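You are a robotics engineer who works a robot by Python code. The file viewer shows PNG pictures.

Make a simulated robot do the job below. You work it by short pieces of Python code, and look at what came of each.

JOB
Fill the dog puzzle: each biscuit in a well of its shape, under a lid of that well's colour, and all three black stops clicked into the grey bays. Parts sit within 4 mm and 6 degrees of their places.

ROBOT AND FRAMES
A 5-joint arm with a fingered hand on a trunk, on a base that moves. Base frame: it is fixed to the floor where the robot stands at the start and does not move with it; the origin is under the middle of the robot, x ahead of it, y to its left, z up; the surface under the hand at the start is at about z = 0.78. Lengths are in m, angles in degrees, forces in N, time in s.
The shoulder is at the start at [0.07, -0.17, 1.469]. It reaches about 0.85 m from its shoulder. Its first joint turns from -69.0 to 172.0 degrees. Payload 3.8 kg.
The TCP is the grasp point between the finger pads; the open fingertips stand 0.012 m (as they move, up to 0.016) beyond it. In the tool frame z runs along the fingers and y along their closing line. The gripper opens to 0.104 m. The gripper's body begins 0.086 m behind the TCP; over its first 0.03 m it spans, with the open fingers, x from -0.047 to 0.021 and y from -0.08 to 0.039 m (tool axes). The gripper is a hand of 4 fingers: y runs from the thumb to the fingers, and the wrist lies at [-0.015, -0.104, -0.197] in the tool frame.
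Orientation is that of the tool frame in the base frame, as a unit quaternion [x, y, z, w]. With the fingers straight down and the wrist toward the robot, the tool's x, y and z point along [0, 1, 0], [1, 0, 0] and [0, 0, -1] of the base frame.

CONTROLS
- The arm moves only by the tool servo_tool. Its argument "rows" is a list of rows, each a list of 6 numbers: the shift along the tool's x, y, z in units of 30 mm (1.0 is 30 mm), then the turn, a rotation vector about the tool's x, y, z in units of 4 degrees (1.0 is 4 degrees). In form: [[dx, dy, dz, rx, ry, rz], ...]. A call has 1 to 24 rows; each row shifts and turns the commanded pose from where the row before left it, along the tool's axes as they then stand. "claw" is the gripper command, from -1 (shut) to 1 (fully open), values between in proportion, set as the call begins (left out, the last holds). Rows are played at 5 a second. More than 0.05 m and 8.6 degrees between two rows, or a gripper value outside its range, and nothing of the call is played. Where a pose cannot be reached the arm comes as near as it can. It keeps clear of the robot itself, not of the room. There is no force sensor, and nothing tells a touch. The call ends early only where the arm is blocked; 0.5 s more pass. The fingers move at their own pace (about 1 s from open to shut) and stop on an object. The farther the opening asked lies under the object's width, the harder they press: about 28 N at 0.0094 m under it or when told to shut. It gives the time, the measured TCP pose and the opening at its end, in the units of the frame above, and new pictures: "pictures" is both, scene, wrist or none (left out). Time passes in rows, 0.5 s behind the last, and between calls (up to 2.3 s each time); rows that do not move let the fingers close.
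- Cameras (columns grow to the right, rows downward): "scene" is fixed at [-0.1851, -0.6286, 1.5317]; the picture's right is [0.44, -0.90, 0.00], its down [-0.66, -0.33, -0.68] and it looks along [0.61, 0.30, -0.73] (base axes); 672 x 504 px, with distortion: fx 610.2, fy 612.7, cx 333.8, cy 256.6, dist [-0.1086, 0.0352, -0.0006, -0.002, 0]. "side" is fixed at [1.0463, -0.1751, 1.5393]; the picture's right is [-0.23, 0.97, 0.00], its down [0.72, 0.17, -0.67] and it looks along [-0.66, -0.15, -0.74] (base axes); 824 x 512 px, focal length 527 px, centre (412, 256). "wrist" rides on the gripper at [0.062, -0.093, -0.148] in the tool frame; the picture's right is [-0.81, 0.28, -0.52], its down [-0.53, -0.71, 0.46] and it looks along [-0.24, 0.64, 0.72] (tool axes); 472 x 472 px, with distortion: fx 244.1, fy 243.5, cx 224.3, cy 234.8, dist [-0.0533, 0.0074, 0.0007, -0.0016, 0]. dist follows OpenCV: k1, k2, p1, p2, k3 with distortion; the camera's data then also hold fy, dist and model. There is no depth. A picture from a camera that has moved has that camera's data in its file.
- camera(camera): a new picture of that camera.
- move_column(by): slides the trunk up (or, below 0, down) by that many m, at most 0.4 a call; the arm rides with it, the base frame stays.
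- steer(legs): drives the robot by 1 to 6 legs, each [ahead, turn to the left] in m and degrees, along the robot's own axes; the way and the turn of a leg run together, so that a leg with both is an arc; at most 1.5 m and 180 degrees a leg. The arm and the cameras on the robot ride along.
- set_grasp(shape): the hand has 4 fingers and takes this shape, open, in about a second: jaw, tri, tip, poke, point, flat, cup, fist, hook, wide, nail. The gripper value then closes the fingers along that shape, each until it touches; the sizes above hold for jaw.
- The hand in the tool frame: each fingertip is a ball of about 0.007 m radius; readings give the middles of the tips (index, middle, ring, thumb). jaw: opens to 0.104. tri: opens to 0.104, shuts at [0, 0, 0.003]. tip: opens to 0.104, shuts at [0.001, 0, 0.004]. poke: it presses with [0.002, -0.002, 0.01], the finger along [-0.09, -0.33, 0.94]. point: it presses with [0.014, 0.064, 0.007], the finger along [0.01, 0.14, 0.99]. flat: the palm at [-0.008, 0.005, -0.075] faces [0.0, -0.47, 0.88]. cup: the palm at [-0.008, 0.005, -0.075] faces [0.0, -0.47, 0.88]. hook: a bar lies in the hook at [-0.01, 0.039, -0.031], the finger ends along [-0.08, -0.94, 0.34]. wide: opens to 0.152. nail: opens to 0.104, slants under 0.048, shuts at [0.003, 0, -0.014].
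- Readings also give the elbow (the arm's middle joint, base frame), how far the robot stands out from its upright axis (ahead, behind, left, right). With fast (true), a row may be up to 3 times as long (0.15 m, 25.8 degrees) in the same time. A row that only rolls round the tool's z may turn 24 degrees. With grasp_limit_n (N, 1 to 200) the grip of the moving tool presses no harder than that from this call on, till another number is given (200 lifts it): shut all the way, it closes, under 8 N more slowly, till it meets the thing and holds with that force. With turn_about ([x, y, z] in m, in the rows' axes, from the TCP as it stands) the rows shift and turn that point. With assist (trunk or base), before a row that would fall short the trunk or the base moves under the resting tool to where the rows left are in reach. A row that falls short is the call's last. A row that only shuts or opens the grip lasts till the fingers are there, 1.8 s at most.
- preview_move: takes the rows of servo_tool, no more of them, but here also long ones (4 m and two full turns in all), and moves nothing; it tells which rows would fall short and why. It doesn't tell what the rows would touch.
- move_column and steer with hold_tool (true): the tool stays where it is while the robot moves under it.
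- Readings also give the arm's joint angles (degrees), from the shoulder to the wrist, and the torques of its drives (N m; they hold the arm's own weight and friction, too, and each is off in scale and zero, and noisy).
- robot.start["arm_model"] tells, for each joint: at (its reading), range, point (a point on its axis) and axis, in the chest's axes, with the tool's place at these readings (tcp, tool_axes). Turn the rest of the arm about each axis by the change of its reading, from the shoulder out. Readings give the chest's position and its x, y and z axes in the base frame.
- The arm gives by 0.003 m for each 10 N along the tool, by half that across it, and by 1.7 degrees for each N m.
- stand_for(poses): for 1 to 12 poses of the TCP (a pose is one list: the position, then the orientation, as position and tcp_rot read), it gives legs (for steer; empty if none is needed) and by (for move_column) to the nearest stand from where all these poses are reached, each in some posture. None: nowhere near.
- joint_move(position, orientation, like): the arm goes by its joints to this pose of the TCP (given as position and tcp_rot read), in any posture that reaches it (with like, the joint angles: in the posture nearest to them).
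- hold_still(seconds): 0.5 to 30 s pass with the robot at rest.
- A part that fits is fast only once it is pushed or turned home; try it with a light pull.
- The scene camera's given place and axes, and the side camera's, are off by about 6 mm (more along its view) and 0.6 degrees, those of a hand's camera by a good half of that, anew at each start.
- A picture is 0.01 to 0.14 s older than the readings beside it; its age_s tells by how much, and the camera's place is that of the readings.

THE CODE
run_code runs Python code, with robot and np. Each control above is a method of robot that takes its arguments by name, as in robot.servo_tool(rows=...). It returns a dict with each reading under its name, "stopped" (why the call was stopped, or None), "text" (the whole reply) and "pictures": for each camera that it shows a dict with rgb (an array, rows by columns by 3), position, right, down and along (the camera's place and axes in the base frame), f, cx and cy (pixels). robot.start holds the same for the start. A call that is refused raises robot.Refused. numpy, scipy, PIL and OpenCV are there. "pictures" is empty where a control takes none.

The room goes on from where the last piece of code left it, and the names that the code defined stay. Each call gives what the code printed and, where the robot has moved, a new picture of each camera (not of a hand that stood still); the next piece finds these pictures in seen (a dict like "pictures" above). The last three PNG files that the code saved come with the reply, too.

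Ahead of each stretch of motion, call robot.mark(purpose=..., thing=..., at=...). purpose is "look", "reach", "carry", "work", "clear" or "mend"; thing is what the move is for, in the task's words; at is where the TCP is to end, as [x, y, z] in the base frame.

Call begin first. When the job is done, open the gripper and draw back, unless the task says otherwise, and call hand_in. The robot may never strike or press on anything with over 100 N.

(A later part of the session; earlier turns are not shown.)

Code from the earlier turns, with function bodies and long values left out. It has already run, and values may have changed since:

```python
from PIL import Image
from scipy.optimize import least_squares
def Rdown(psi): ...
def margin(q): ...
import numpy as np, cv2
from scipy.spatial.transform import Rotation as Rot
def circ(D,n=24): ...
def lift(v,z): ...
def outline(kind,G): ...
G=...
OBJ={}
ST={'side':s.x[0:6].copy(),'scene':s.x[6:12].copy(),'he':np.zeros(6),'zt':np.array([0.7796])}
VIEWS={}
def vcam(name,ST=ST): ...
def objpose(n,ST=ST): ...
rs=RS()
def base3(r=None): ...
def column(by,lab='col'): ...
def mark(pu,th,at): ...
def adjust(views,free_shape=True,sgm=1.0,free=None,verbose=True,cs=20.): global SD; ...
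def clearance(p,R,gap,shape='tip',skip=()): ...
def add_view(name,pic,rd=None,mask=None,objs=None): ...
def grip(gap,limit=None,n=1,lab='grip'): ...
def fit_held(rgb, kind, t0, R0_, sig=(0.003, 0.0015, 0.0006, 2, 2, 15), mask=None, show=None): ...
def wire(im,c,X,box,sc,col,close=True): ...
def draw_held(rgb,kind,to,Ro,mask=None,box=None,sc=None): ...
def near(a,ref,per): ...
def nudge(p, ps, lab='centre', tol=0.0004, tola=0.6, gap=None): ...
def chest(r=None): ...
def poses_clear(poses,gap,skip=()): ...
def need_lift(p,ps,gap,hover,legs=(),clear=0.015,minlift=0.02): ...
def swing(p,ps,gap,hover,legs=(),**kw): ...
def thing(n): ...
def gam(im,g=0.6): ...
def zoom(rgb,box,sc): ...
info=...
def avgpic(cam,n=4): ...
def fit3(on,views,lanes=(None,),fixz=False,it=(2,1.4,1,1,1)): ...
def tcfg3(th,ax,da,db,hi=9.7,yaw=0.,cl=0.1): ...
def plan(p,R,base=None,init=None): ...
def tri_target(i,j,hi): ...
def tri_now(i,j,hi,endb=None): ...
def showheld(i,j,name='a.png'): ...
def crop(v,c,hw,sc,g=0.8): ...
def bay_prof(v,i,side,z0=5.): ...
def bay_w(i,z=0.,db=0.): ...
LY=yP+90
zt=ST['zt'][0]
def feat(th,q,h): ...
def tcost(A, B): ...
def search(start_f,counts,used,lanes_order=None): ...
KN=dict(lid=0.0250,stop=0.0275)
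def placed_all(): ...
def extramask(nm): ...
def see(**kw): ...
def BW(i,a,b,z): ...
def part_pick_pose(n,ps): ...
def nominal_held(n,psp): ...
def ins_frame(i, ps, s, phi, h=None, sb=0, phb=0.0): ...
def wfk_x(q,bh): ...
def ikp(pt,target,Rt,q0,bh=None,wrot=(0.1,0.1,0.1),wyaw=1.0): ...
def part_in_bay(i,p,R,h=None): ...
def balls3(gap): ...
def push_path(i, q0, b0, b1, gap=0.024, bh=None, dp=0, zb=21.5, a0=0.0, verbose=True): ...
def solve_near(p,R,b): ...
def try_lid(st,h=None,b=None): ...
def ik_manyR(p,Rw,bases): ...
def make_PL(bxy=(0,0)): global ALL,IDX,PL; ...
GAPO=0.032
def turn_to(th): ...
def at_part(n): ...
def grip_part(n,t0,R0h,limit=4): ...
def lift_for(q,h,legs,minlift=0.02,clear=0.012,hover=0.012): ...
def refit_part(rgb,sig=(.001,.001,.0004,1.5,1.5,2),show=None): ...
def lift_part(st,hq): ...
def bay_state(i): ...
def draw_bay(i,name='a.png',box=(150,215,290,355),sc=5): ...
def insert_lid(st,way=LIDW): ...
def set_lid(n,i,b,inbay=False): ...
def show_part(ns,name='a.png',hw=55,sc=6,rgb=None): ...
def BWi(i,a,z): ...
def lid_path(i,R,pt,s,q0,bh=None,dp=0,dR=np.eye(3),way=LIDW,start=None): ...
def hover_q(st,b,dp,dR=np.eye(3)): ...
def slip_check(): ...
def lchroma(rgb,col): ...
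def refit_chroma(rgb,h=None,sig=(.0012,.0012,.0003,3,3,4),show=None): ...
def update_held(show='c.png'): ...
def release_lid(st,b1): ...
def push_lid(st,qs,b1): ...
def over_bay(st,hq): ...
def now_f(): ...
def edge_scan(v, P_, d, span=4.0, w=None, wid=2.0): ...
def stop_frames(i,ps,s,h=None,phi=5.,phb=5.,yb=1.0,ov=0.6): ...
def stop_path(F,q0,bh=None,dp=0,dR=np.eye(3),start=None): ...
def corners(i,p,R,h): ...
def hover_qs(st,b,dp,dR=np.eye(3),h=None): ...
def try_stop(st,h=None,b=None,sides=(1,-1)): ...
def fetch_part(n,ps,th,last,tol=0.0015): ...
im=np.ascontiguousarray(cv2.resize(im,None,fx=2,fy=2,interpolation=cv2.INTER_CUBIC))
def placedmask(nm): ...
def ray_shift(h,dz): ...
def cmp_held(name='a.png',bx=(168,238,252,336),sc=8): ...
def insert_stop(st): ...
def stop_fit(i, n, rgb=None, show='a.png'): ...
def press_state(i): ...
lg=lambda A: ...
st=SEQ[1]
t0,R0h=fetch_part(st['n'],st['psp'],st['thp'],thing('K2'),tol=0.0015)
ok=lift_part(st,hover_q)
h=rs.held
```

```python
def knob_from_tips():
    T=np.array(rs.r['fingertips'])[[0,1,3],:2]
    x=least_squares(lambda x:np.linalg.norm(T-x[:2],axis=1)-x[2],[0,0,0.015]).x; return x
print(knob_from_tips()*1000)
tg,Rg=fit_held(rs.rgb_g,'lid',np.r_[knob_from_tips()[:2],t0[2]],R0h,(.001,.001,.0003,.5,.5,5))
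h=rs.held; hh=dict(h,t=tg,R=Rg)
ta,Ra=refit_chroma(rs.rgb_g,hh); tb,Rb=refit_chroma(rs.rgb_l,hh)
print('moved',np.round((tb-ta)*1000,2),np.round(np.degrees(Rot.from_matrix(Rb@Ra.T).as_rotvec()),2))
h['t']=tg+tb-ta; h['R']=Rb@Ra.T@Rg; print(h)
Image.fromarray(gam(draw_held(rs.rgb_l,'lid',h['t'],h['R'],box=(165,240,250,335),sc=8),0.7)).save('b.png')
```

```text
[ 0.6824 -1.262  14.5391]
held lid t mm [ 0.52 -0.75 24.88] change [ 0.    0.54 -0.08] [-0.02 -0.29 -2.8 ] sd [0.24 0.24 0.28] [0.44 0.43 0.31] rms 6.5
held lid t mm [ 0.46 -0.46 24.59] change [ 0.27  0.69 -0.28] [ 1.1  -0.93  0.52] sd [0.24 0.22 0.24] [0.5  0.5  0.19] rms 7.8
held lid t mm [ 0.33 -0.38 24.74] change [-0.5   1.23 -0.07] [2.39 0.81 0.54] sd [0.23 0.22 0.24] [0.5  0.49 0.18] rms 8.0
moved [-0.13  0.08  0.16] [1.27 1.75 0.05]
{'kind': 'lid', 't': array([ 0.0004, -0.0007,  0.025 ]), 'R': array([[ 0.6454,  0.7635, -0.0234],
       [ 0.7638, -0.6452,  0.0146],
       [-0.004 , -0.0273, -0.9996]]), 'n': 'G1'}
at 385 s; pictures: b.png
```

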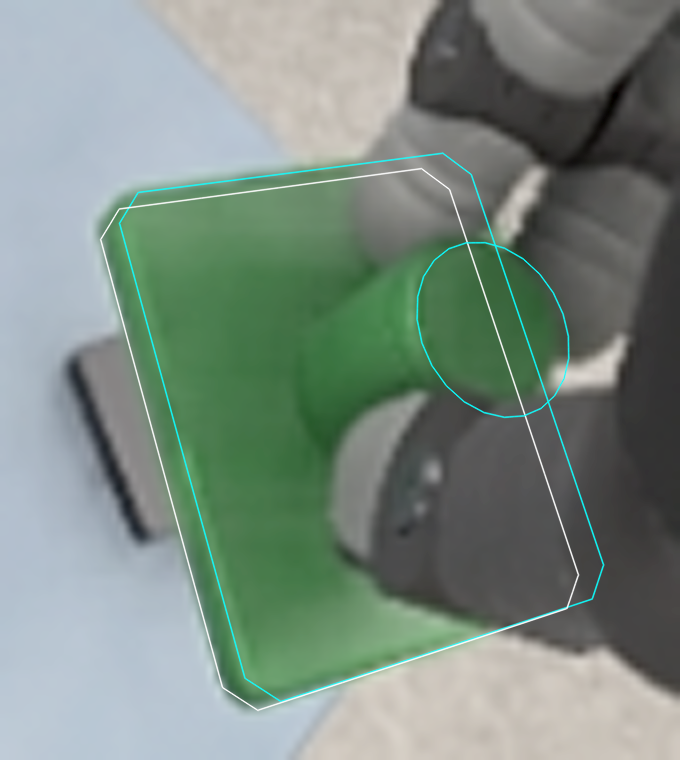

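```python
Image.fromarray(np.hstack([gam(draw_held(x,'lid',tg,Rg,box=(165,240,250,335),sc=8),0.6) for x in (rs.rgb_g,rs.rgb_l)])).save('b.png')
Image.fromarray(np.hstack([draw_held(lchroma(x,'G'),'lid',tg,Rg,box=(165,240,250,335),sc=8) for x in (rs.rgb_g,rs.rgb_l)])).save('a.png')
```

```text
at 385 s; pictures: b.png, a.png
```

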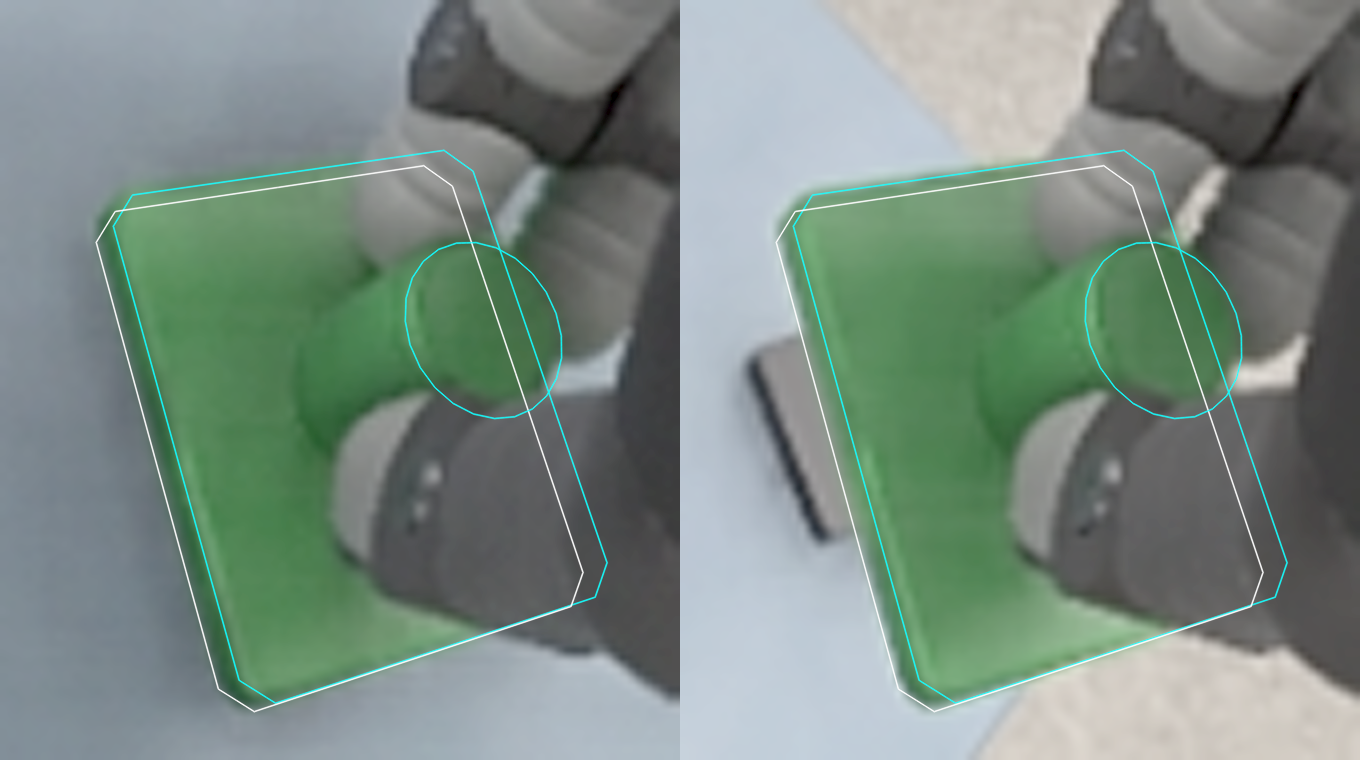

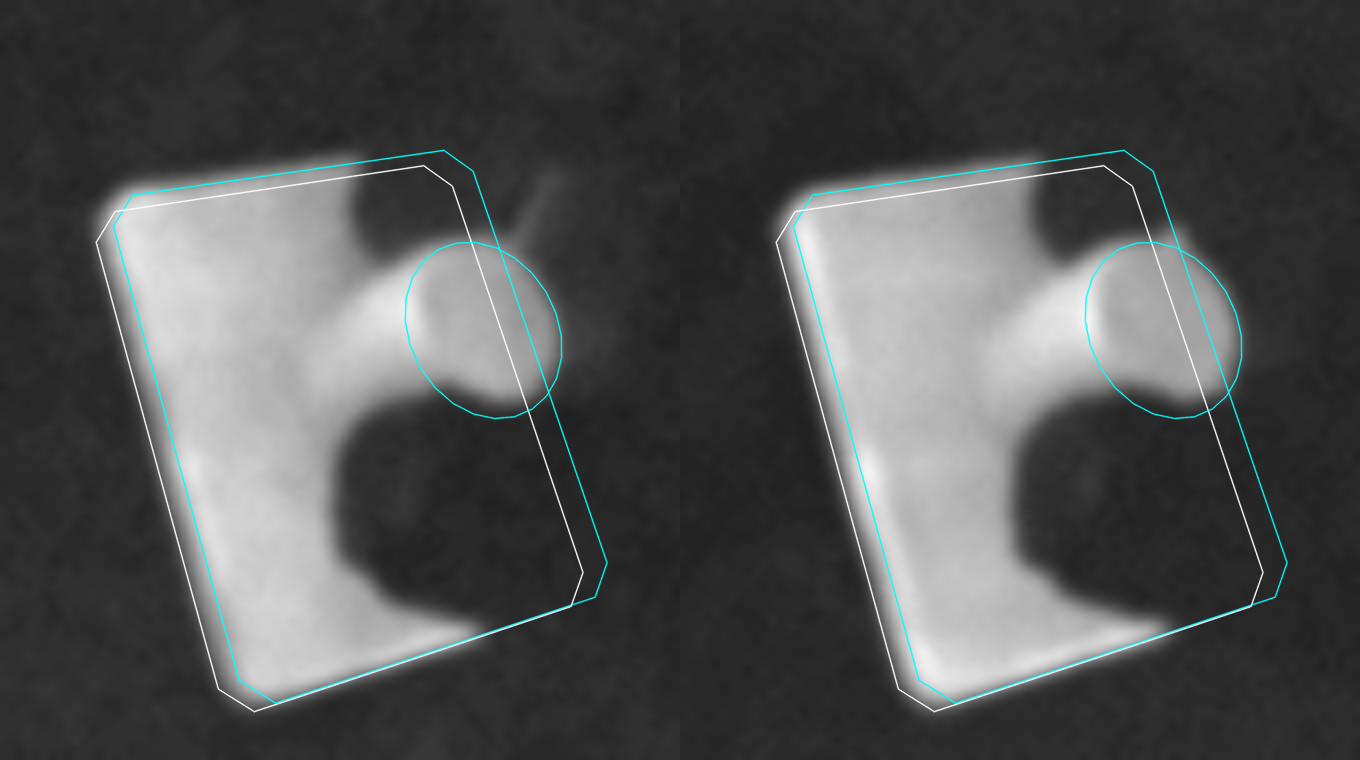

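```python
h=rs.held; h['t']=np.array([0.0004,-0.0005,0.0248]); h['R']=Rg; h.pop('ref',None)
over_bay(st,hover_q)
```

```text
[swing] t 388 [ 0.4622 -0.2189  0.8557] psi 32.5 err [ 2.9 -2.  -1.2] h 1.401 gap 0.0058
  w173 K1:5 R1:6 B1:6 P0:7 P1:7 P2:5 | true [ 0.4626 -0.2196  0.8562] psi 32.53 -cmd [ 3.3 -2.7 -0.8] [ 0.06 -0.16  0.26]
off [ 0.4 -0.9 -1.3] trunk off nominal 0.6
[col] t 388 [ 0.4625 -0.2194  0.8427] psi 32.5 err [ 3.2 -2.5 -1.2] h 1.388 gap 0.0058
  w174 K1:5 R1:6 B1:7 P0:7 P1:7 P2:6 | true [ 0.4618 -0.2201  0.844 ] psi 32.46 -cmd [ 2.6 -3.3  0. ] [-0.01 -0.02  0.2 ]
held lid t mm [ 0.38 -0.4  24.72] change [-0.43 -0.03 -0.07] [-0.39  1.15 -0.54] sd [0.27 0.26 0.14] [0.72 0.8  0.28] rms 11.4
held lid t mm [-0.   -1.39 24.74] change [-0.2  -0.89  0.02] [ 0.29 -0.5  -0.47] sd [0.41 0.52 0.15] [1.5  1.24 0.56] rms 22.8
moved in grip [-0.39 -1.    0.02] [ 0.29 -0.5  -0.47]
part in bay (across, along, up) [-2.4  -1.59 20.47] rot [-2.15  9.79  0.61]
at 389 s; pictures: scene, wrist, side, c.png, a.png
```

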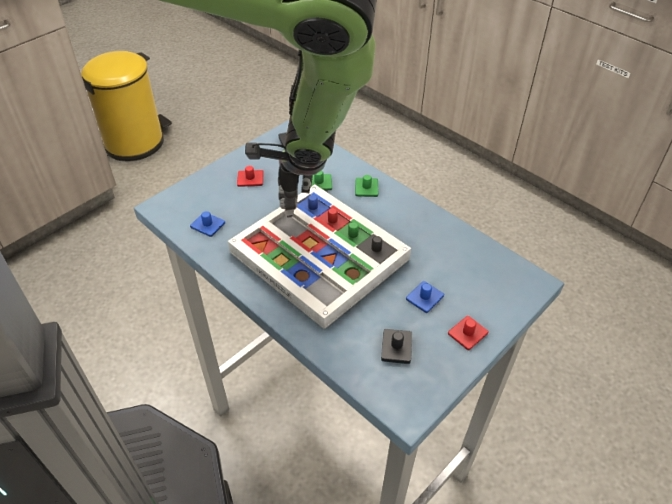

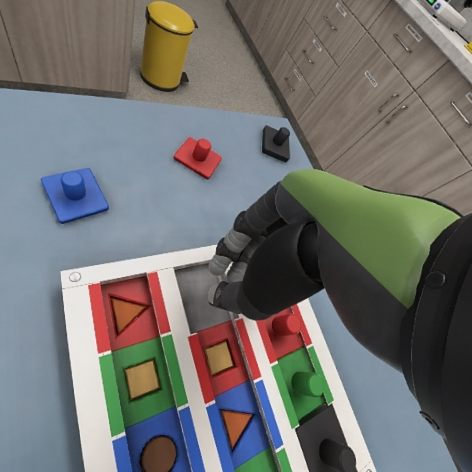

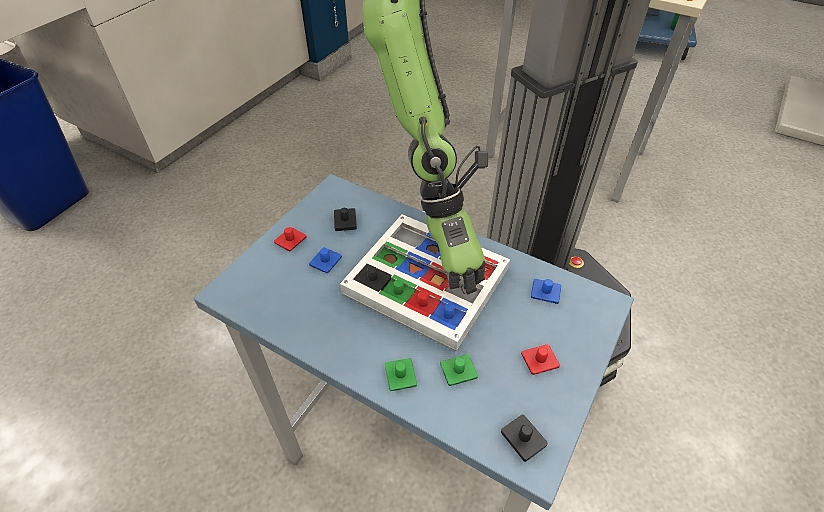

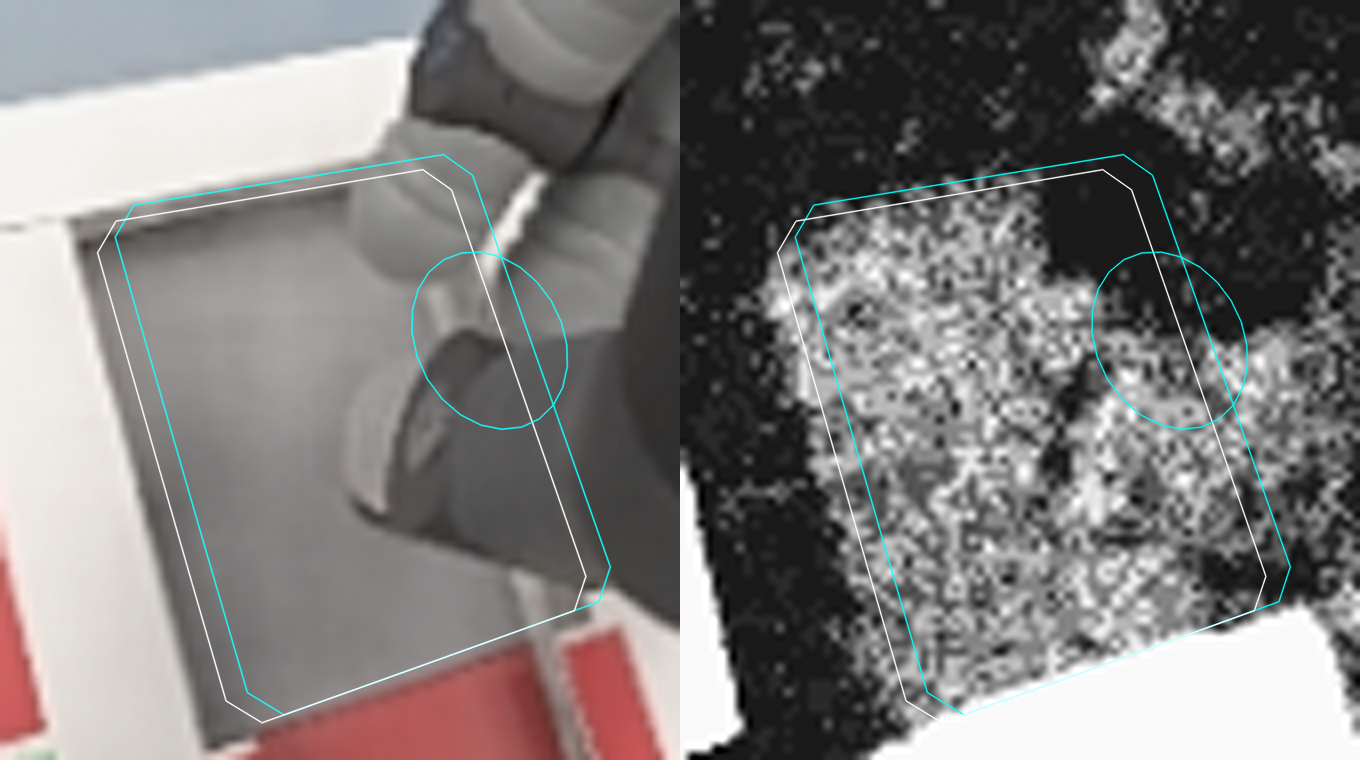

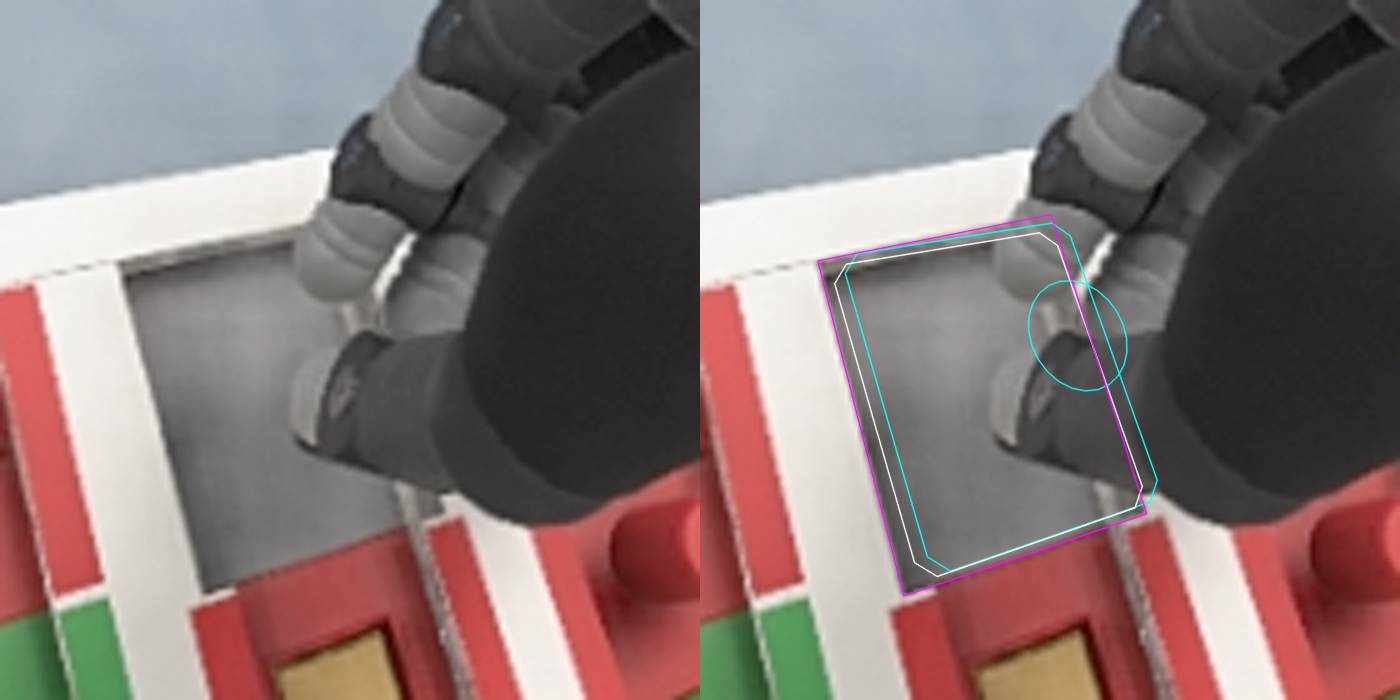

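```python
print(G); print(len(rs.log)); print(type(rs.log[-1]),[type(x) for x in rs.log[-1]]); print(rs.log[-1])
for e in rs.log[-95:]:
    try:
        r=[x for x in e if isinstance(x,dict)][0]; T=np.round(np.array(r['fingertips'])[[0,1,3]]*1000,1).tolist()
        print(e[0],r.get('time'),r['finger_gap'],T)
    except Exception as ex: print(e[0],'?',ex); break
```

```text
55301484714291, 'tW': 0.03828928476495234}
285
<class 'tuple'> [<class 'str'>, <class 'numpy.ndarray'>, <class 'dict'>]
('settle', array([-60.689 ,  68.5577,  93.3801,  -2.7062,  81.6722]), {'stopped': None, 't': 388.7, 'position': [0.463, -0.2193, 0.8436], 'tcp_rot': [0.483, 0.871, -0.035, -0.087], 'finger_gap': 0.0058, 'shape': 'tri', 'fingertips': [[0.0075, 0.0093, 0.0046], [-0.0077, 0.0098, 0.004], [-0.0248, -0.007, -0.055], [0.0001, -0.0102, 0.0033]], 'joint angles': [-60.8, 68.8, 0.0, 93.4, 0.0, -2.8, 81.6], 'joint torques': [-1.84, 4.45, 0.83, 0.82, 0.07, 0.25, 0.03], 'elbow': [0.3113, -0.3743, 1.3031], 'trunk travel left (down, up)': [-0.84, 0.1], 'robot x, y, heading': [-0.002, 0.0013, 42.6], 'stands out': [0.272, 0.272, 0.309, 0.568], 'chest position': [0.0005, -0.0001, 1.3878], 'chest axes': [[0.7381, 0.6747, 0.0], [-0.6747, 0.7381, 0.0004], [0.0003, -0.0003, 1.0]]})
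col None 0.0141 [[9.4, 13.0, 4.8], [-9.1, 12.4, 4.2], [-0.6, -15.0, 3.0]]
steer None 0.0141 [[9.4, 13.0, 4.8], [-9.1, 12.4, 4.2], [0.1, -14.1, 3.4]]
swing None 0.0141 [[9.4, 13.0, 4.8], [-9.1, 12.4, 4.2], [0.1, -14.1, 3.4]]
col None 0.0141 [[9.4, 13.0, 4.8], [-9.1, 12.4, 4.2], [0.1, -14.1, 3.4]]
settle None 0.0141 [[9.4, 13.0, 4.8], [-9.1, 12.4, 4.2], [0.1, -14.1, 3.4]]
centre None 0.0141 [[9.4, 13.0, 4.8], [-9.1, 12.4, 4.2], [0.1, -14.1, 3.4]]
col None 0.0141 [[9.4, 13.0, 4.8], [-9.1, 12.4, 4.2], [0.1, -14.1, 3.4]]
settle None 0.0141 [[9.4, 13.0, 4.8], [-9.1, 12.4, 4.2], [0.1, -14.1, 3.4]]
trim None 0.014 [[9.1, 11.5, 3.6], [-8.4, 12.4, 2.8], [0.1, -15.7, 2.9]]
trim None 0.014 [[9.1, 11.5, 3.6], [-8.4, 12.4, 2.8], [0.1, -15.7, 2.9]]
trim None 0.014 [[9.1, 11.5, 3.6], [-8.4, 12.4, 2.8], [0.1, -15.7, 2.9]]
grip None 0.0201 [[9.3, 15.4, 4.5], [-9.5, 15.0, 3.3], [-0.1, -18.1, 3.3]]
col None 0.0224 [[9.8, 17.0, 4.4], [-9.8, 17.6, 3.1], [-0.1, -18.1, 3.3]]
swing None 0.0309 [[8.1, 21.0, 4.7], [-9.2, 22.7, 3.5], [0.0, -23.3, 3.4]]
col None 0.0309 [[8.1, 21.0, 4.7], [-9.2, 22.7, 3.5], [0.0, -23.3, 3.4]]
settle None 0.0309 [[8.1, 21.0, 4.7], [-9.2, 22.7, 3.5], [0.0, -23.3, 3.4]]
centre None 0.0309 [[8.1, 21.0, 4.7], [-9.2, 22.7, 3.5], [0.0, -23.3, 3.4]]
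col None 0.0309 [[8.1, 21.0, 4.7], [-9.2, 22.7, 3.5], [0.0, -23.3, 3.4]]
settle None 0.0309 [[8.1, 21.0, 4.7], [-9.2, 22.7, 3.5], [0.0, -23.3, 3.4]]
grip None 0.0151 [[8.1, 13.8, 4.0], [-8.4, 12.1, 5.0], [0.4, -16.3, 3.1]]
col None 0.0127 [[8.1, 13.8, 4.0], [-8.4, 12.1, 5.0], [-0.1, -14.5, 3.4]]
swing None 0.0126 [[8.1, 13.8, 4.0], [-8.4, 12.1, 5.0], [-0.1, -14.5, 3.4]]
col None 0.0126 [[8.1, 13.8, 4.0], [-8.4, 12.1, 5.0], [-0.1, -14.5, 3.4]]
settle None 0.0126 [[8.1, 13.8, 4.0], [-8.4, 12.1, 5.0], [-0.1, -14.5, 3.4]]
centre None 0.0126 [[8.1, 13.8, 4.0], [-8.4, 12.1, 5.0], [-0.1, -14.5, 3.4]]
col None 0.0123 [[8.4, 12.3, 4.9], [-8.4, 12.1, 5.0], [-0.1, -14.5, 3.4]]
settle None 0.0123 [[8.4, 12.3, 4.9], [-8.4, 12.1, 5.0], [-0.1, -14.5, 3.4]]
grip None 0.0206 [[8.8, 17.2, 4.0], [-8.4, 16.4, 3.7], [1.2, -17.6, 2.9]]
col None 0.0193 [[8.8, 17.2, 4.0], [-8.9, 17.8, 3.9], [0.4, -19.7, 3.4]]
swing None 0.0297 [[9.0, 22.9, 3.9], [-9.5, 23.1, 4.8], [-0.3, -24.0, 3.7]]
col None 0.0297 [[9.0, 22.9, 3.9], [-9.5, 23.1, 4.8], [-0.3, -24.0, 3.7]]
settle None 0.0297 [[9.0, 22.9, 3.9], [-9.5, 23.1, 4.8], [-0.3, -24.0, 3.7]]
grip None 0.0111 [[9.6, 13.2, 3.6], [-8.7, 13.4, 4.3], [0.8, -12.7, 2.9]]
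col None 0.011 [[9.6, 13.2, 3.6], [-8.7, 13.4, 4.3], [0.8, -12.7, 2.9]]
swing None 0.011 [[9.6, 13.2, 3.6], [-8.7, 13.4, 4.3], [0.8, -12.7, 2.9]]
col None 0.011 [[9.6, 13.2, 3.6], [-8.7, 13.4, 4.3], [0.8, -12.7, 2.9]]
settle None 0.011 [[9.6, 13.2, 3.6], [-8.7, 13.4, 4.3], [0.8, -12.7, 2.9]]
insert None 0.011 [[9.6, 13.2, 3.6], [-8.7, 13.4, 4.3], [0.8, -12.7, 2.9]]
release None 0.0212 [[9.3, 19.1, 4.5], [-9.1, 18.6, 3.5], [0.2, -19.3, 3.8]]
push None 0.022 [[9.3, 19.1, 4.5], [-9.1, 18.6, 3.5], [0.2, -19.3, 3.8]]
col None 0.022 [[9.3, 19.1, 4.5], [-9.1, 18.6, 3.5], [0.2, -19.3, 3.8]]
swing None 0.0286 [[9.6, 23.2, 4.6], [-8.8, 22.9, 4.0], [-0.3, -24.1, 3.3]]
col None 0.0286 [[9.6, 23.2, 4.6], [-8.8, 22.9, 4.0], [-0.3, -24.1, 3.3]]
settle None 0.0286 [[9.6, 23.2, 4.6], [-8.8, 22.9, 4.0], [-0.3, -24.1, 3.3]]
grip None 0.0117 [[8.7, 13.1, 3.9], [-8.1, 13.0, 3.6], [0.3, -14.3, 3.2]]
col None 0.0112 [[8.7, 13.1, 3.9], [-8.1, 13.0, 3.6], [0.3, -14.3, 3.2]]
swing None 0.0117 [[8.7, 13.1, 3.9], [-8.1, 13.0, 3.6], [-0.5, -13.6, 3.6]]
col None 0.0117 [[8.7, 13.1, 3.9], [-8.1, 13.0, 3.6], [-0.5, -13.6, 3.6]]
settle None 0.0117 [[8.7, 13.1, 3.9], [-8.1, 13.0, 3.6], [-0.5, -13.6, 3.6]]
insert None 0.0117 [[8.7, 13.1, 3.9], [-8.1, 13.0, 3.6], [-0.5, -13.6, 3.6]]
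release None 0.0221 [[8.6, 18.0, 4.2], [-8.8, 19.3, 3.7], [-0.7, -19.7, 2.7]]
push None 0.0232 [[8.8, 19.1, 4.8], [-8.8, 19.3, 3.7], [0.0, -20.3, 3.3]]
col None 0.0232 [[8.8, 19.1, 4.8], [-8.8, 19.3, 3.7], [0.0, -20.3, 3.3]]
steer None 0.0232 [[8.8, 19.1, 4.8], [-8.8, 19.3, 3.7], [0.0, -20.3, 3.3]]
swing None 0.0302 [[9.0, 22.7, 3.8], [-8.9, 23.3, 4.2], [0.0, -25.1, 3.0]]
col None 0.0302 [[9.0, 22.7, 3.8], [-8.9, 23.3, 4.2], [0.0, -25.1, 3.0]]
settle None 0.0302 [[9.0, 22.7, 3.8], [-8.9, 23.3, 4.2], [0.0, -25.1, 3.0]]
grip None 0.0127 [[9.2, 14.1, 3.7], [-9.4, 13.4, 2.9], [-0.4, -13.2, 3.1]]
col None 0.0123 [[9.2, 14.1, 3.7], [-9.4, 13.4, 2.9], [-0.4, -13.2, 3.1]]
swing None 0.0122 [[9.2, 14.1, 3.7], [-7.8, 13.2, 4.1], [-0.4, -13.2, 3.1]]
col None 0.0122 [[9.2, 14.1, 3.7], [-7.8, 13.2, 4.1], [-0.4, -13.2, 3.1]]
settle None 0.0122 [[9.2, 14.1, 3.7], [-7.8, 13.2, 4.1], [-0.4, -13.2, 3.1]]
insert None 0.0122 [[9.2, 14.1, 3.7], [-9.4, 13.0, 4.3], [-0.4, -13.2, 3.1]]
release None 0.0217 [[9.0, 19.1, 4.0], [-8.4, 18.9, 3.9], [-0.4, -18.3, 2.3]]
push None 0.0231 [[9.0, 19.1, 4.0], [-8.4, 18.9, 3.9], [-1.3, -20.1, 3.3]]
col None 0.0228 [[9.0, 19.1, 4.0], [-8.4, 18.9, 3.9], [-0.3, -19.9, 2.8]]
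swing None 0.0297 [[9.1, 22.3, 4.5], [-8.9, 23.9, 4.0], [-0.9, -24.3, 3.4]]
col None 0.0297 [[9.1, 22.3, 4.5], [-8.9, 23.9, 4.0], [-0.9, -24.3, 3.4]]
settle None 0.0297 [[9.1, 22.3, 4.5], [-8.9, 23.9, 4.0], [-0.9, -24.3, 3.4]]
trim None 0.0297 [[9.1, 22.3, 4.5], [-8.9, 23.9, 4.0], [-0.9, -24.3, 3.4]]
grip None 0.0116 [[9.3, 12.6, 3.9], [-9.0, 12.5, 2.9], [-0.4, -12.4, 3.3]]
col None 0.0116 [[9.3, 12.6, 3.9], [-9.0, 12.5, 2.9], [-0.7, -11.0, 4.1]]
swing None 0.0116 [[9.3, 12.6, 3.9], [-9.0, 12.5, 2.9], [-0.7, -11.0, 4.1]]
col None 0.0116 [[9.3, 12.6, 3.9], [-9.0, 12.5, 2.9], [-0.7, -11.0, 4.1]]
settle None 0.0116 [[9.3, 12.6, 3.9], [-9.0, 12.5, 2.9], [-0.7, -11.0, 4.1]]
insert None 0.0117 [[9.3, 12.6, 3.9], [-9.0, 12.5, 2.9], [-0.7, -11.0, 4.1]]
col None 0.0125 [[8.7, 12.8, 3.0], [-9.2, 14.2, 2.3], [0.1, -11.4, 2.1]]
settle None 0.0125 [[8.7, 12.8, 3.0], [-9.2, 14.2, 2.3], [0.1, -11.4, 2.1]]
col None 0.013 [[8.7, 12.8, 3.0], [-9.2, 14.2, 2.3], [-1.4, -11.0, 2.5]]
settle None 0.0125 [[10.1, 12.4, 2.8], [-9.2, 14.2, 2.3], [0.6, -11.3, 1.3]]
col None 0.0133 [[10.1, 12.4, 2.8], [-8.3, 12.6, 3.0], [-0.7, -11.3, 2.2]]
settle None 0.0133 [[10.1, 12.4, 2.8], [-8.3, 12.6, 3.0], [-0.7, -11.3, 2.2]]
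col None 0.0114 [[8.5, 12.9, 4.2], [-8.7, 14.0, 3.6], [0.0, -11.2, 1.9]]
settle None 0.0107 [[8.5, 12.9, 4.2], [-8.7, 14.0, 3.6], [0.0, -11.2, 1.9]]
release None 0.0326 [[7.6, 22.9, 3.8], [-8.1, 23.1, 3.9], [0.3, -23.8, 2.9]]
col None 0.0326 [[7.6, 22.9, 3.8], [-9.0, 23.5, 3.9], [0.3, -23.8, 2.9]]
swing None 0.0326 [[7.6, 22.9, 3.8], [-9.0, 23.5, 3.9], [0.3, -23.8, 2.9]]
centre None 0.0326 [[7.6, 22.9, 3.8], [-9.0, 23.5, 3.9], [0.3, -23.8, 2.9]]
col None 0.0326 [[7.6, 22.9, 3.8], [-9.0, 23.5, 3.9], [0.3, -23.8, 2.9]]
settle None 0.0326 [[7.6, 22.9, 3.8], [-9.0, 23.5, 3.9], [0.3, -23.8, 2.9]]
grip None 0.0117 [[8.8, 10.8, 3.5], [-8.0, 10.4, 4.0], [0.5, -15.8, 2.8]]
col None 0.0114 [[8.8, 10.8, 3.5], [-8.0, 10.4, 4.0], [0.5, -15.8, 2.8]]
swing None 0.0058 [[7.5, 9.3, 4.6], [-7.7, 9.8, 4.0], [0.1, -10.2, 3.3]]
col None 0.0058 [[7.5, 9.3, 4.6], [-7.7, 9.8, 4.0], [0.1, -10.2, 3.3]]
settle None 0.0058 [[7.5, 9.3, 4.6], [-7.7, 9.8, 4.0], [0.1, -10.2, 3.3]]
at 389 s; pictures: none, as the robot has not moved
```

```python
print([m for m in dir(VIEWS['side0']['cam']) if not m.startswith('_')])
Ps=robot.camera(camera='side')['pictures']['side']; Pc=robot.camera(camera='scene')['pictures']['scene']
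As=avgpic('side',6); Ac=avgpic('scene',6)
Image.fromarray(np.hstack([zoom(As,(370,310,510,410),6),zoom(Ac,(270,140,410,240),6)])).save('a.png')
```

```text
['R', 'copy', 'cx', 'cy', 'd', 'fx', 'fy', 'moved', 'onz', 'p', 'proj', 'ray', 'rgb']
at 389 s; pictures: a.png
```

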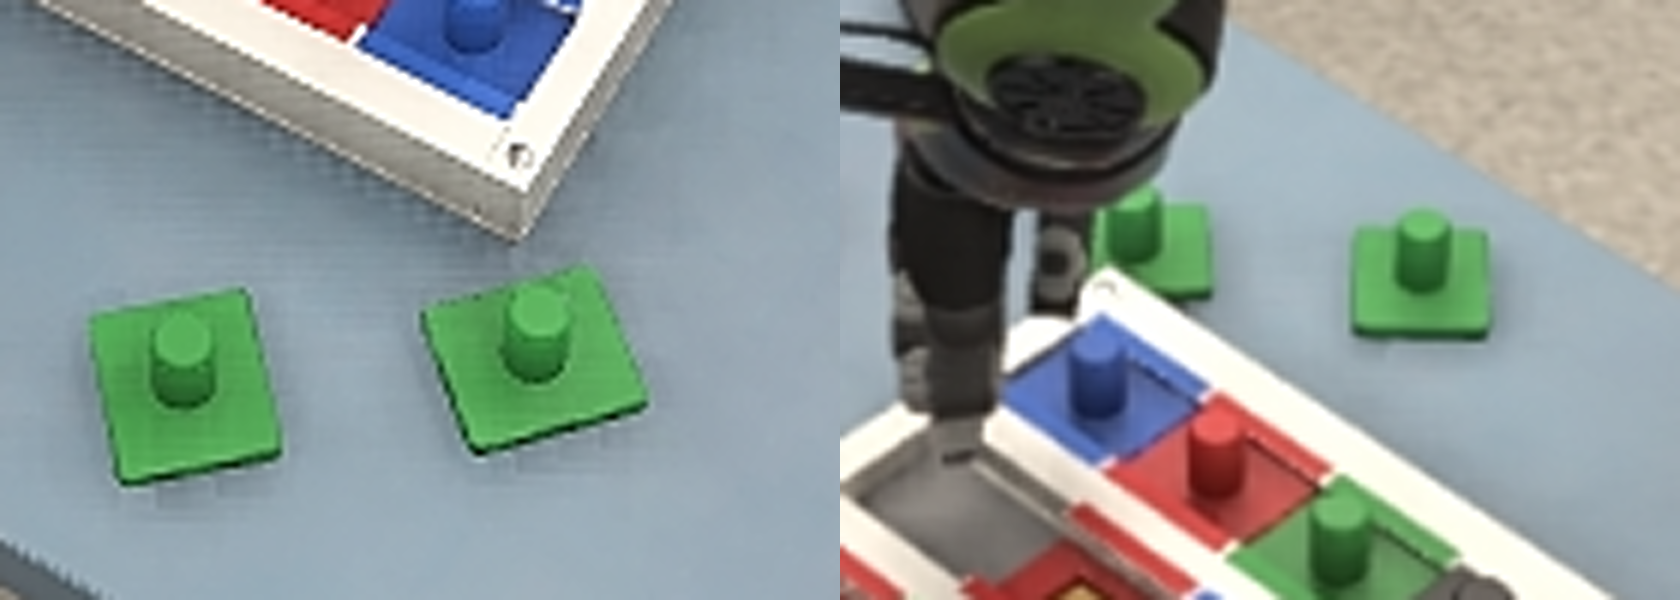

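```python
rs.held=None; OBJ['G1']['gone']=False
c=vcam('side0'); Q=np.array([c.onz(np.array([370+u/6-.5,310+v/6-.5]),zt+0.004) for u,v in [(422,314),(585,268),(648,402),(478,448)]]).reshape(4,3)
print(np.round(Q,4),np.round(np.linalg.norm(Q-np.roll(Q,-1,0),axis=1)*1000,1),G['lidW'],G['lidL'])
e=(Q[1]-Q[0])+(Q[2]-Q[3]); print(np.degrees(np.arctan2(e[1],e[0])), np.degrees(ST['G1'][2]),outline('lid',G)[0])
add_view('sideF',dict(Ps,rgb=As)); VIEWS['sideF']['objs']=['G1']; print(VIEWS['sideF']['typ'],VIEWS['sideF']['mask'].sum())
old=ST['G1'].copy()
ST['G1']=np.r_[Q.mean(0)[:2],near(np.degrees(np.arctan2(e[1],e[0])),np.degrees(old[2]),180)*np.pi/180]
for sgm in (3,2,1.4,1,1,1): info=adjust(['sideF'],False,sgm,free=['G1'],verbose=False)
print(info,ST['G1'],np.degrees(ST['G1'][2]),SD, old)
for n in ['G2','R1','K1','B1','B3','R3','K3']: print(n,fit3(n,['sideF'],fixz=True))
im=np.ascontiguousarray(zoom(As,(370,310,510,410),6))
for n in ['G1','G2']:
    Ro,to=objpose(n); o,t=outline('lid',G); wire(im,c,lift(o,t)@Ro.T+to,np.array((370,310,510,410)),6,(0,255,255)); wire(im,c,lift(circ(G['kD']),G['lidH'])@Ro.T+to,np.array((370,310,510,410)),6,(255,255,0))
Image.fromarray(im).save('a.png')
```

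```text
[[ 0.6001 -0.2328  0.786 ]
 [ 0.576  -0.1925  0.786 ]
 [ 0.6124 -0.1699  0.786 ]
 [ 0.6358 -0.211   0.786 ]] [46.9 42.9 47.2 41.9] 0.04361573367519201 0.04962514716716941
120.23806639476787 126.59784579493045 [[ 0.0248  0.0189]
 [ 0.0219  0.0218]
 [-0.0219  0.0218]
 [-0.0248  0.0189]
 [-0.0248 -0.0189]
 [-0.0219 -0.0218]
 [ 0.0219 -0.0218]
 [ 0.0248 -0.0189]]
Traceback (most recent call last):
  File "code256", line 5, in <module>
    add_view('sideF',dict(Ps,rgb=As)); VIEWS['sideF']['objs']=['G1']; print(VIEWS['sideF']['typ'],VIEWS['sideF']['mask'].sum())
                                                                                                  ^^^^^^^^^^^^^^^^^^^^^^^^^^
AttributeError: 'NoneType' object has no attribute 'sum'
at 389 s; pictures: none, as the robot has not moved
```

```python
old=ST['G1'].copy()
ST['G1']=np.r_[Q.mean(0)[:2],np.radians(120.2)]
for sgm in (3,2,1.4,1,1,1): info=adjust(['sideF'],False,sgm,free=['G1'],verbose=False)
print(info,ST['G1'],np.degrees(ST['G1'][2]),SD, old)
for n in ['G2','R1','K1','B1','B3','R3','K3']: print(n,fit3(n,['sideF'],fixz=True))
im=np.ascontiguousarray(zoom(As,(370,310,510,410),6))
for n in ['G1','G2']:
    Ro,to=objpose(n); o,t=outline('lid',G); wire(im,c,lift(o,t)@Ro.T+to,np.array((370,310,510,410)),6,(0,255,255)); wire(im,c,lift(circ(G['kD']),G['lidH'])@Ro.T+to,np.array((370,310,510,410)),6,(255,255,0))
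Image.fromarray(im).save('a.png')
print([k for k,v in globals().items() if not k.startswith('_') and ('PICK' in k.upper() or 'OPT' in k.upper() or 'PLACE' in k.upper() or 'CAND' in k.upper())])
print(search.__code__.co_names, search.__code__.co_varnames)
```

```text
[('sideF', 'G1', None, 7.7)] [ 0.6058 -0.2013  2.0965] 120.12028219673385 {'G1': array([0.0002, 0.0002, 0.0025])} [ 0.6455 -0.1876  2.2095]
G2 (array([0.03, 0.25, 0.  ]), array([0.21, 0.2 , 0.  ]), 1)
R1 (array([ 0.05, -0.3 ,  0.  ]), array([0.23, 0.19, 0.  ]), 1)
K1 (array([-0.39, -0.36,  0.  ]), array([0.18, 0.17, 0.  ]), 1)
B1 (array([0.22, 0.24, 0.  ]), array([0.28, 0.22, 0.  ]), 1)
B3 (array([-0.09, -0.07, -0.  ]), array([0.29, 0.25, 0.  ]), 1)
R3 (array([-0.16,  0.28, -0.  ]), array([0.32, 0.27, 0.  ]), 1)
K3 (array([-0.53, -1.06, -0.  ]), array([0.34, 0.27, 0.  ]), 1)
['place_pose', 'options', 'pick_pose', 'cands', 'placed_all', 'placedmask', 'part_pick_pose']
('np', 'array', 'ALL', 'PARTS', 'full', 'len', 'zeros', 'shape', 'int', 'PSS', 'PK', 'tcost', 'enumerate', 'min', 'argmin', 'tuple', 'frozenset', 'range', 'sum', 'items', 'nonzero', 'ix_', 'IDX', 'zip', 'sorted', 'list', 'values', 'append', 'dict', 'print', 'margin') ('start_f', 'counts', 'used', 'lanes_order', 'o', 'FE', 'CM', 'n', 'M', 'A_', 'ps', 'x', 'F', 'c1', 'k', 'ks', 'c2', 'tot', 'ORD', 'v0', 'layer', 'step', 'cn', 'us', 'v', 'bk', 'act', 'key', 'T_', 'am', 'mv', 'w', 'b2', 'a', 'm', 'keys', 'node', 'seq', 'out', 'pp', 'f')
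at 389 s; pictures: a.png
```

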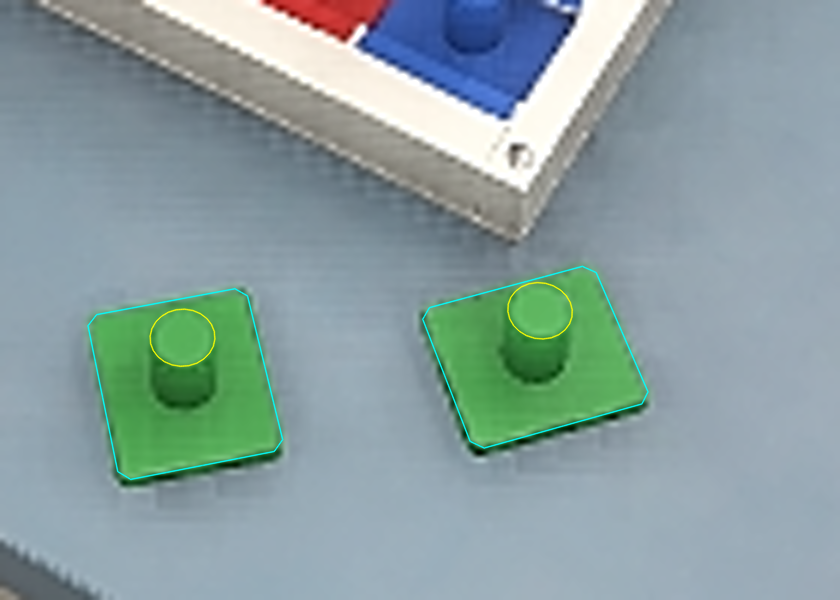

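```python
st['psp']=np.degrees(ST['G1'][2])-(LY-35); print(st)
try_lid(st)
p=part_pick_pose('G1',st['psp']); print(clearance(p,st['psp'],GAPO,'tri',skip=['G1']),poses_clear([(p,Rdown(st['psp']))],GAPO,skip=['G1']))
q,h=plan(p-rs.dp0,st['psp']); print(q,h,margin(q),chest()[0][2])
print(need_lift(p,st['psp'],GAPO,0.03,[],clear=0.012))
```

```text
{'n': 'G1', 'lane': 1, 'thp': np.float64(42.5), 'psp': np.float64(82.98753206670973), 'th': np.float64(42.5), 'ps': np.int64(35), 's': 1}
side 1 h 1.389 margin 5.4 [[-1.6, 10.2, -0.1], [0.0, 8.0, 0.0], [0.3, 7.6, 0.0], [1.0, 6.3, 0.1]]
push with index ball z 21.7..21.9, over top >2.5, others >1.1, lean <6.7, margin 5.1, xy err 0.10
side -1 h 1.511 margin 30.7 [[-0.0, -7.6, 0.0], [0.0, -8.3, -0.0], [0.0, -8.0, -0.0], [0.0, -8.4, -0.0]]
push with index ball z 21.5..21.9, over top >2.5, others >0.8, lean <14.4, margin 32.5, xy err 0.13
[(28.1, 'P'), (44.9, 'G2')] (np.float64(0.01319999999999999), 'table')
[-58.7928  93.3173  69.1285  43.9611  59.2622] 1.2323365121411751 7.2072455579618975 1.3877
0.02
at 389 s; pictures: none, as the robot has not moved
```

```python
def refetch(n,ps,th,tol=0.001):
    legs=turn_to(th); p=part_pick_pose(n,ps); mark('mend',thing(n),p)
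    dh=need_lift(p,ps,GAPO,0.03,legs,clear=0.012); column(dh); swing(p,ps,GAPO,1.0,legs,grasp_limit_n=200)
    see(free=[n]); print('part check',ST[n],fit3(n,[rs.view],fixz=True) if n in VIEWS[rs.view]['objs'] else 'not seen')
    p=part_pick_pose(n,ps); column(nudge(p,ps,tol=tol,tola=2.0)); return at_part(n)
rs.dp0=np.array([0.0027,-0.003,0.0005])
t0,R0h=refetch('G1',st['psp'],42.5)
```

```text
[col] t 390 [ 0.4631 -0.2193  0.8628] psi 32.5 err [ 3.8 -2.4 -1.1] h 1.408 gap 0.0058
[swing] t 392 [ 0.6052 -0.2001  0.9826] psi 82.9 err [ 2.3 -0.3  0.6] h 1.408 gap 0.0315
  w175 K1:7 G1:7 G2:8 R1:7 B1:8 P1:7 P2:7 | true [ 0.6047 -0.2024  0.9834] psi 82.79 -cmd [ 1.8 -2.7  1.4] [ 0.01 -0.4  -0.2 ]
part check [ 0.6058 -0.2012  2.0929] (array([-0.06,  0.08, -0.  ]), array([0.16, 0.15, 0.  ]), 1)
correction mm [ 0.93 -0.22] deg 0.20
[col] t 395 [ 0.6067 -0.2016  0.8061] psi 82.8 err [ 3.8 -1.8  0.1] h 1.232 gap 0.0315
  w176 G1:8 G2:8 R1:7 B1:7 P1:7 P2:6 | true [ 0.6054 -0.2019  0.8069] psi 82.77 -cmd [ 2.5 -2.2  0.9] [-0.09 -0.34 -0.22]
part in tool [-0.2  0.8 24.9] 0.0315
at 395 s; pictures: scene, wrist, side, a.png
```

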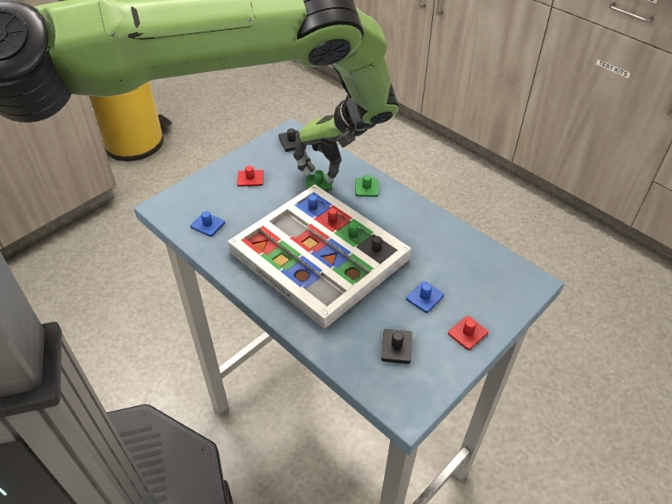

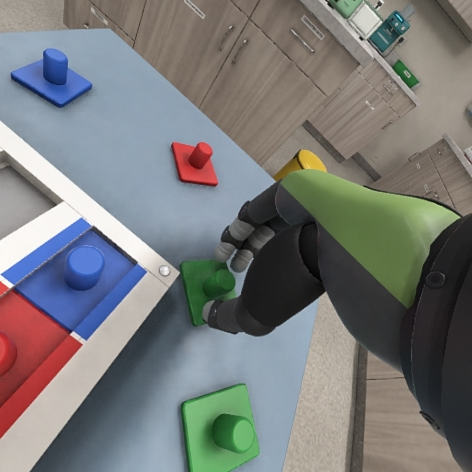

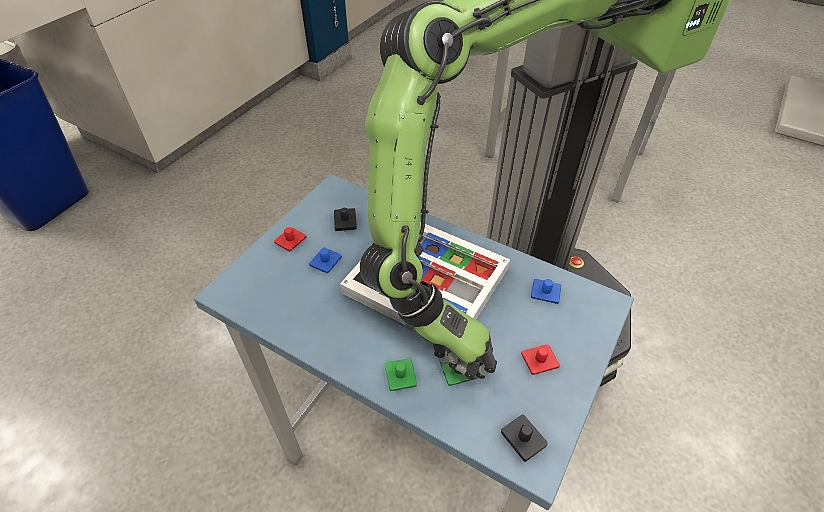

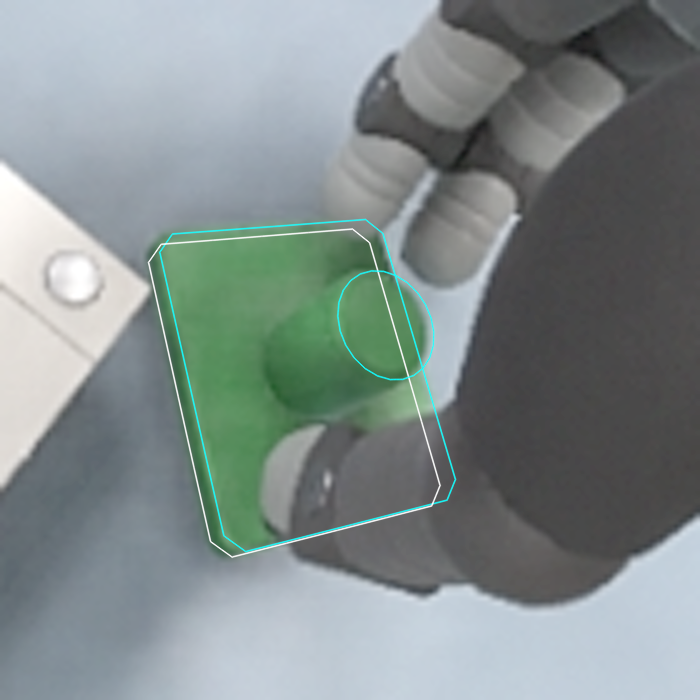

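```python
def grip_part(n,t0,R0h,limit=5):
    k=OBJ[n]['kind']; grip(0.0,limit,n=2); rgb=avgpic('wrist'); rs.rgb_g=rgb; kb=knob_from_tips(); print('knob from tips',np.round(kb*1000,1))
    t0=t0.copy(); t0[:2]=kb[:2]+(R0h@[0,0,-0.021])[:2]
    t,R=fit_held(rgb,k,t0,R0h,(.0015,.0015,.0003,.5,.5,5),show='a.png'); rs.held=dict(kind=k,t=t,R=R,n=n); OBJ[n]['gone']=True
grip_part('G1',t0,R0h)
```

```text
[grip] t 397 [ 0.6068 -0.2017  0.8056] psi 82.8 err [ 3.9 -1.9 -0.4] h 1.232 gap 0.0114
[0.009, 0.0143, 0.0042] [-0.0078, 0.013, 0.0038] [0.0001, -0.0121, 0.0035]
knob from tips [ 1.5  2.1 14.3]
held lid t mm [ 0.48  1.87 24.86] change [-1.12 -0.37 -0.06] [-0.24 -0.03  0.14] sd [0.25 0.27 0.29] [0.45 0.45 0.3 ] rms 6.8
at 397 s; pictures: scene, wrist, side, a.png
```

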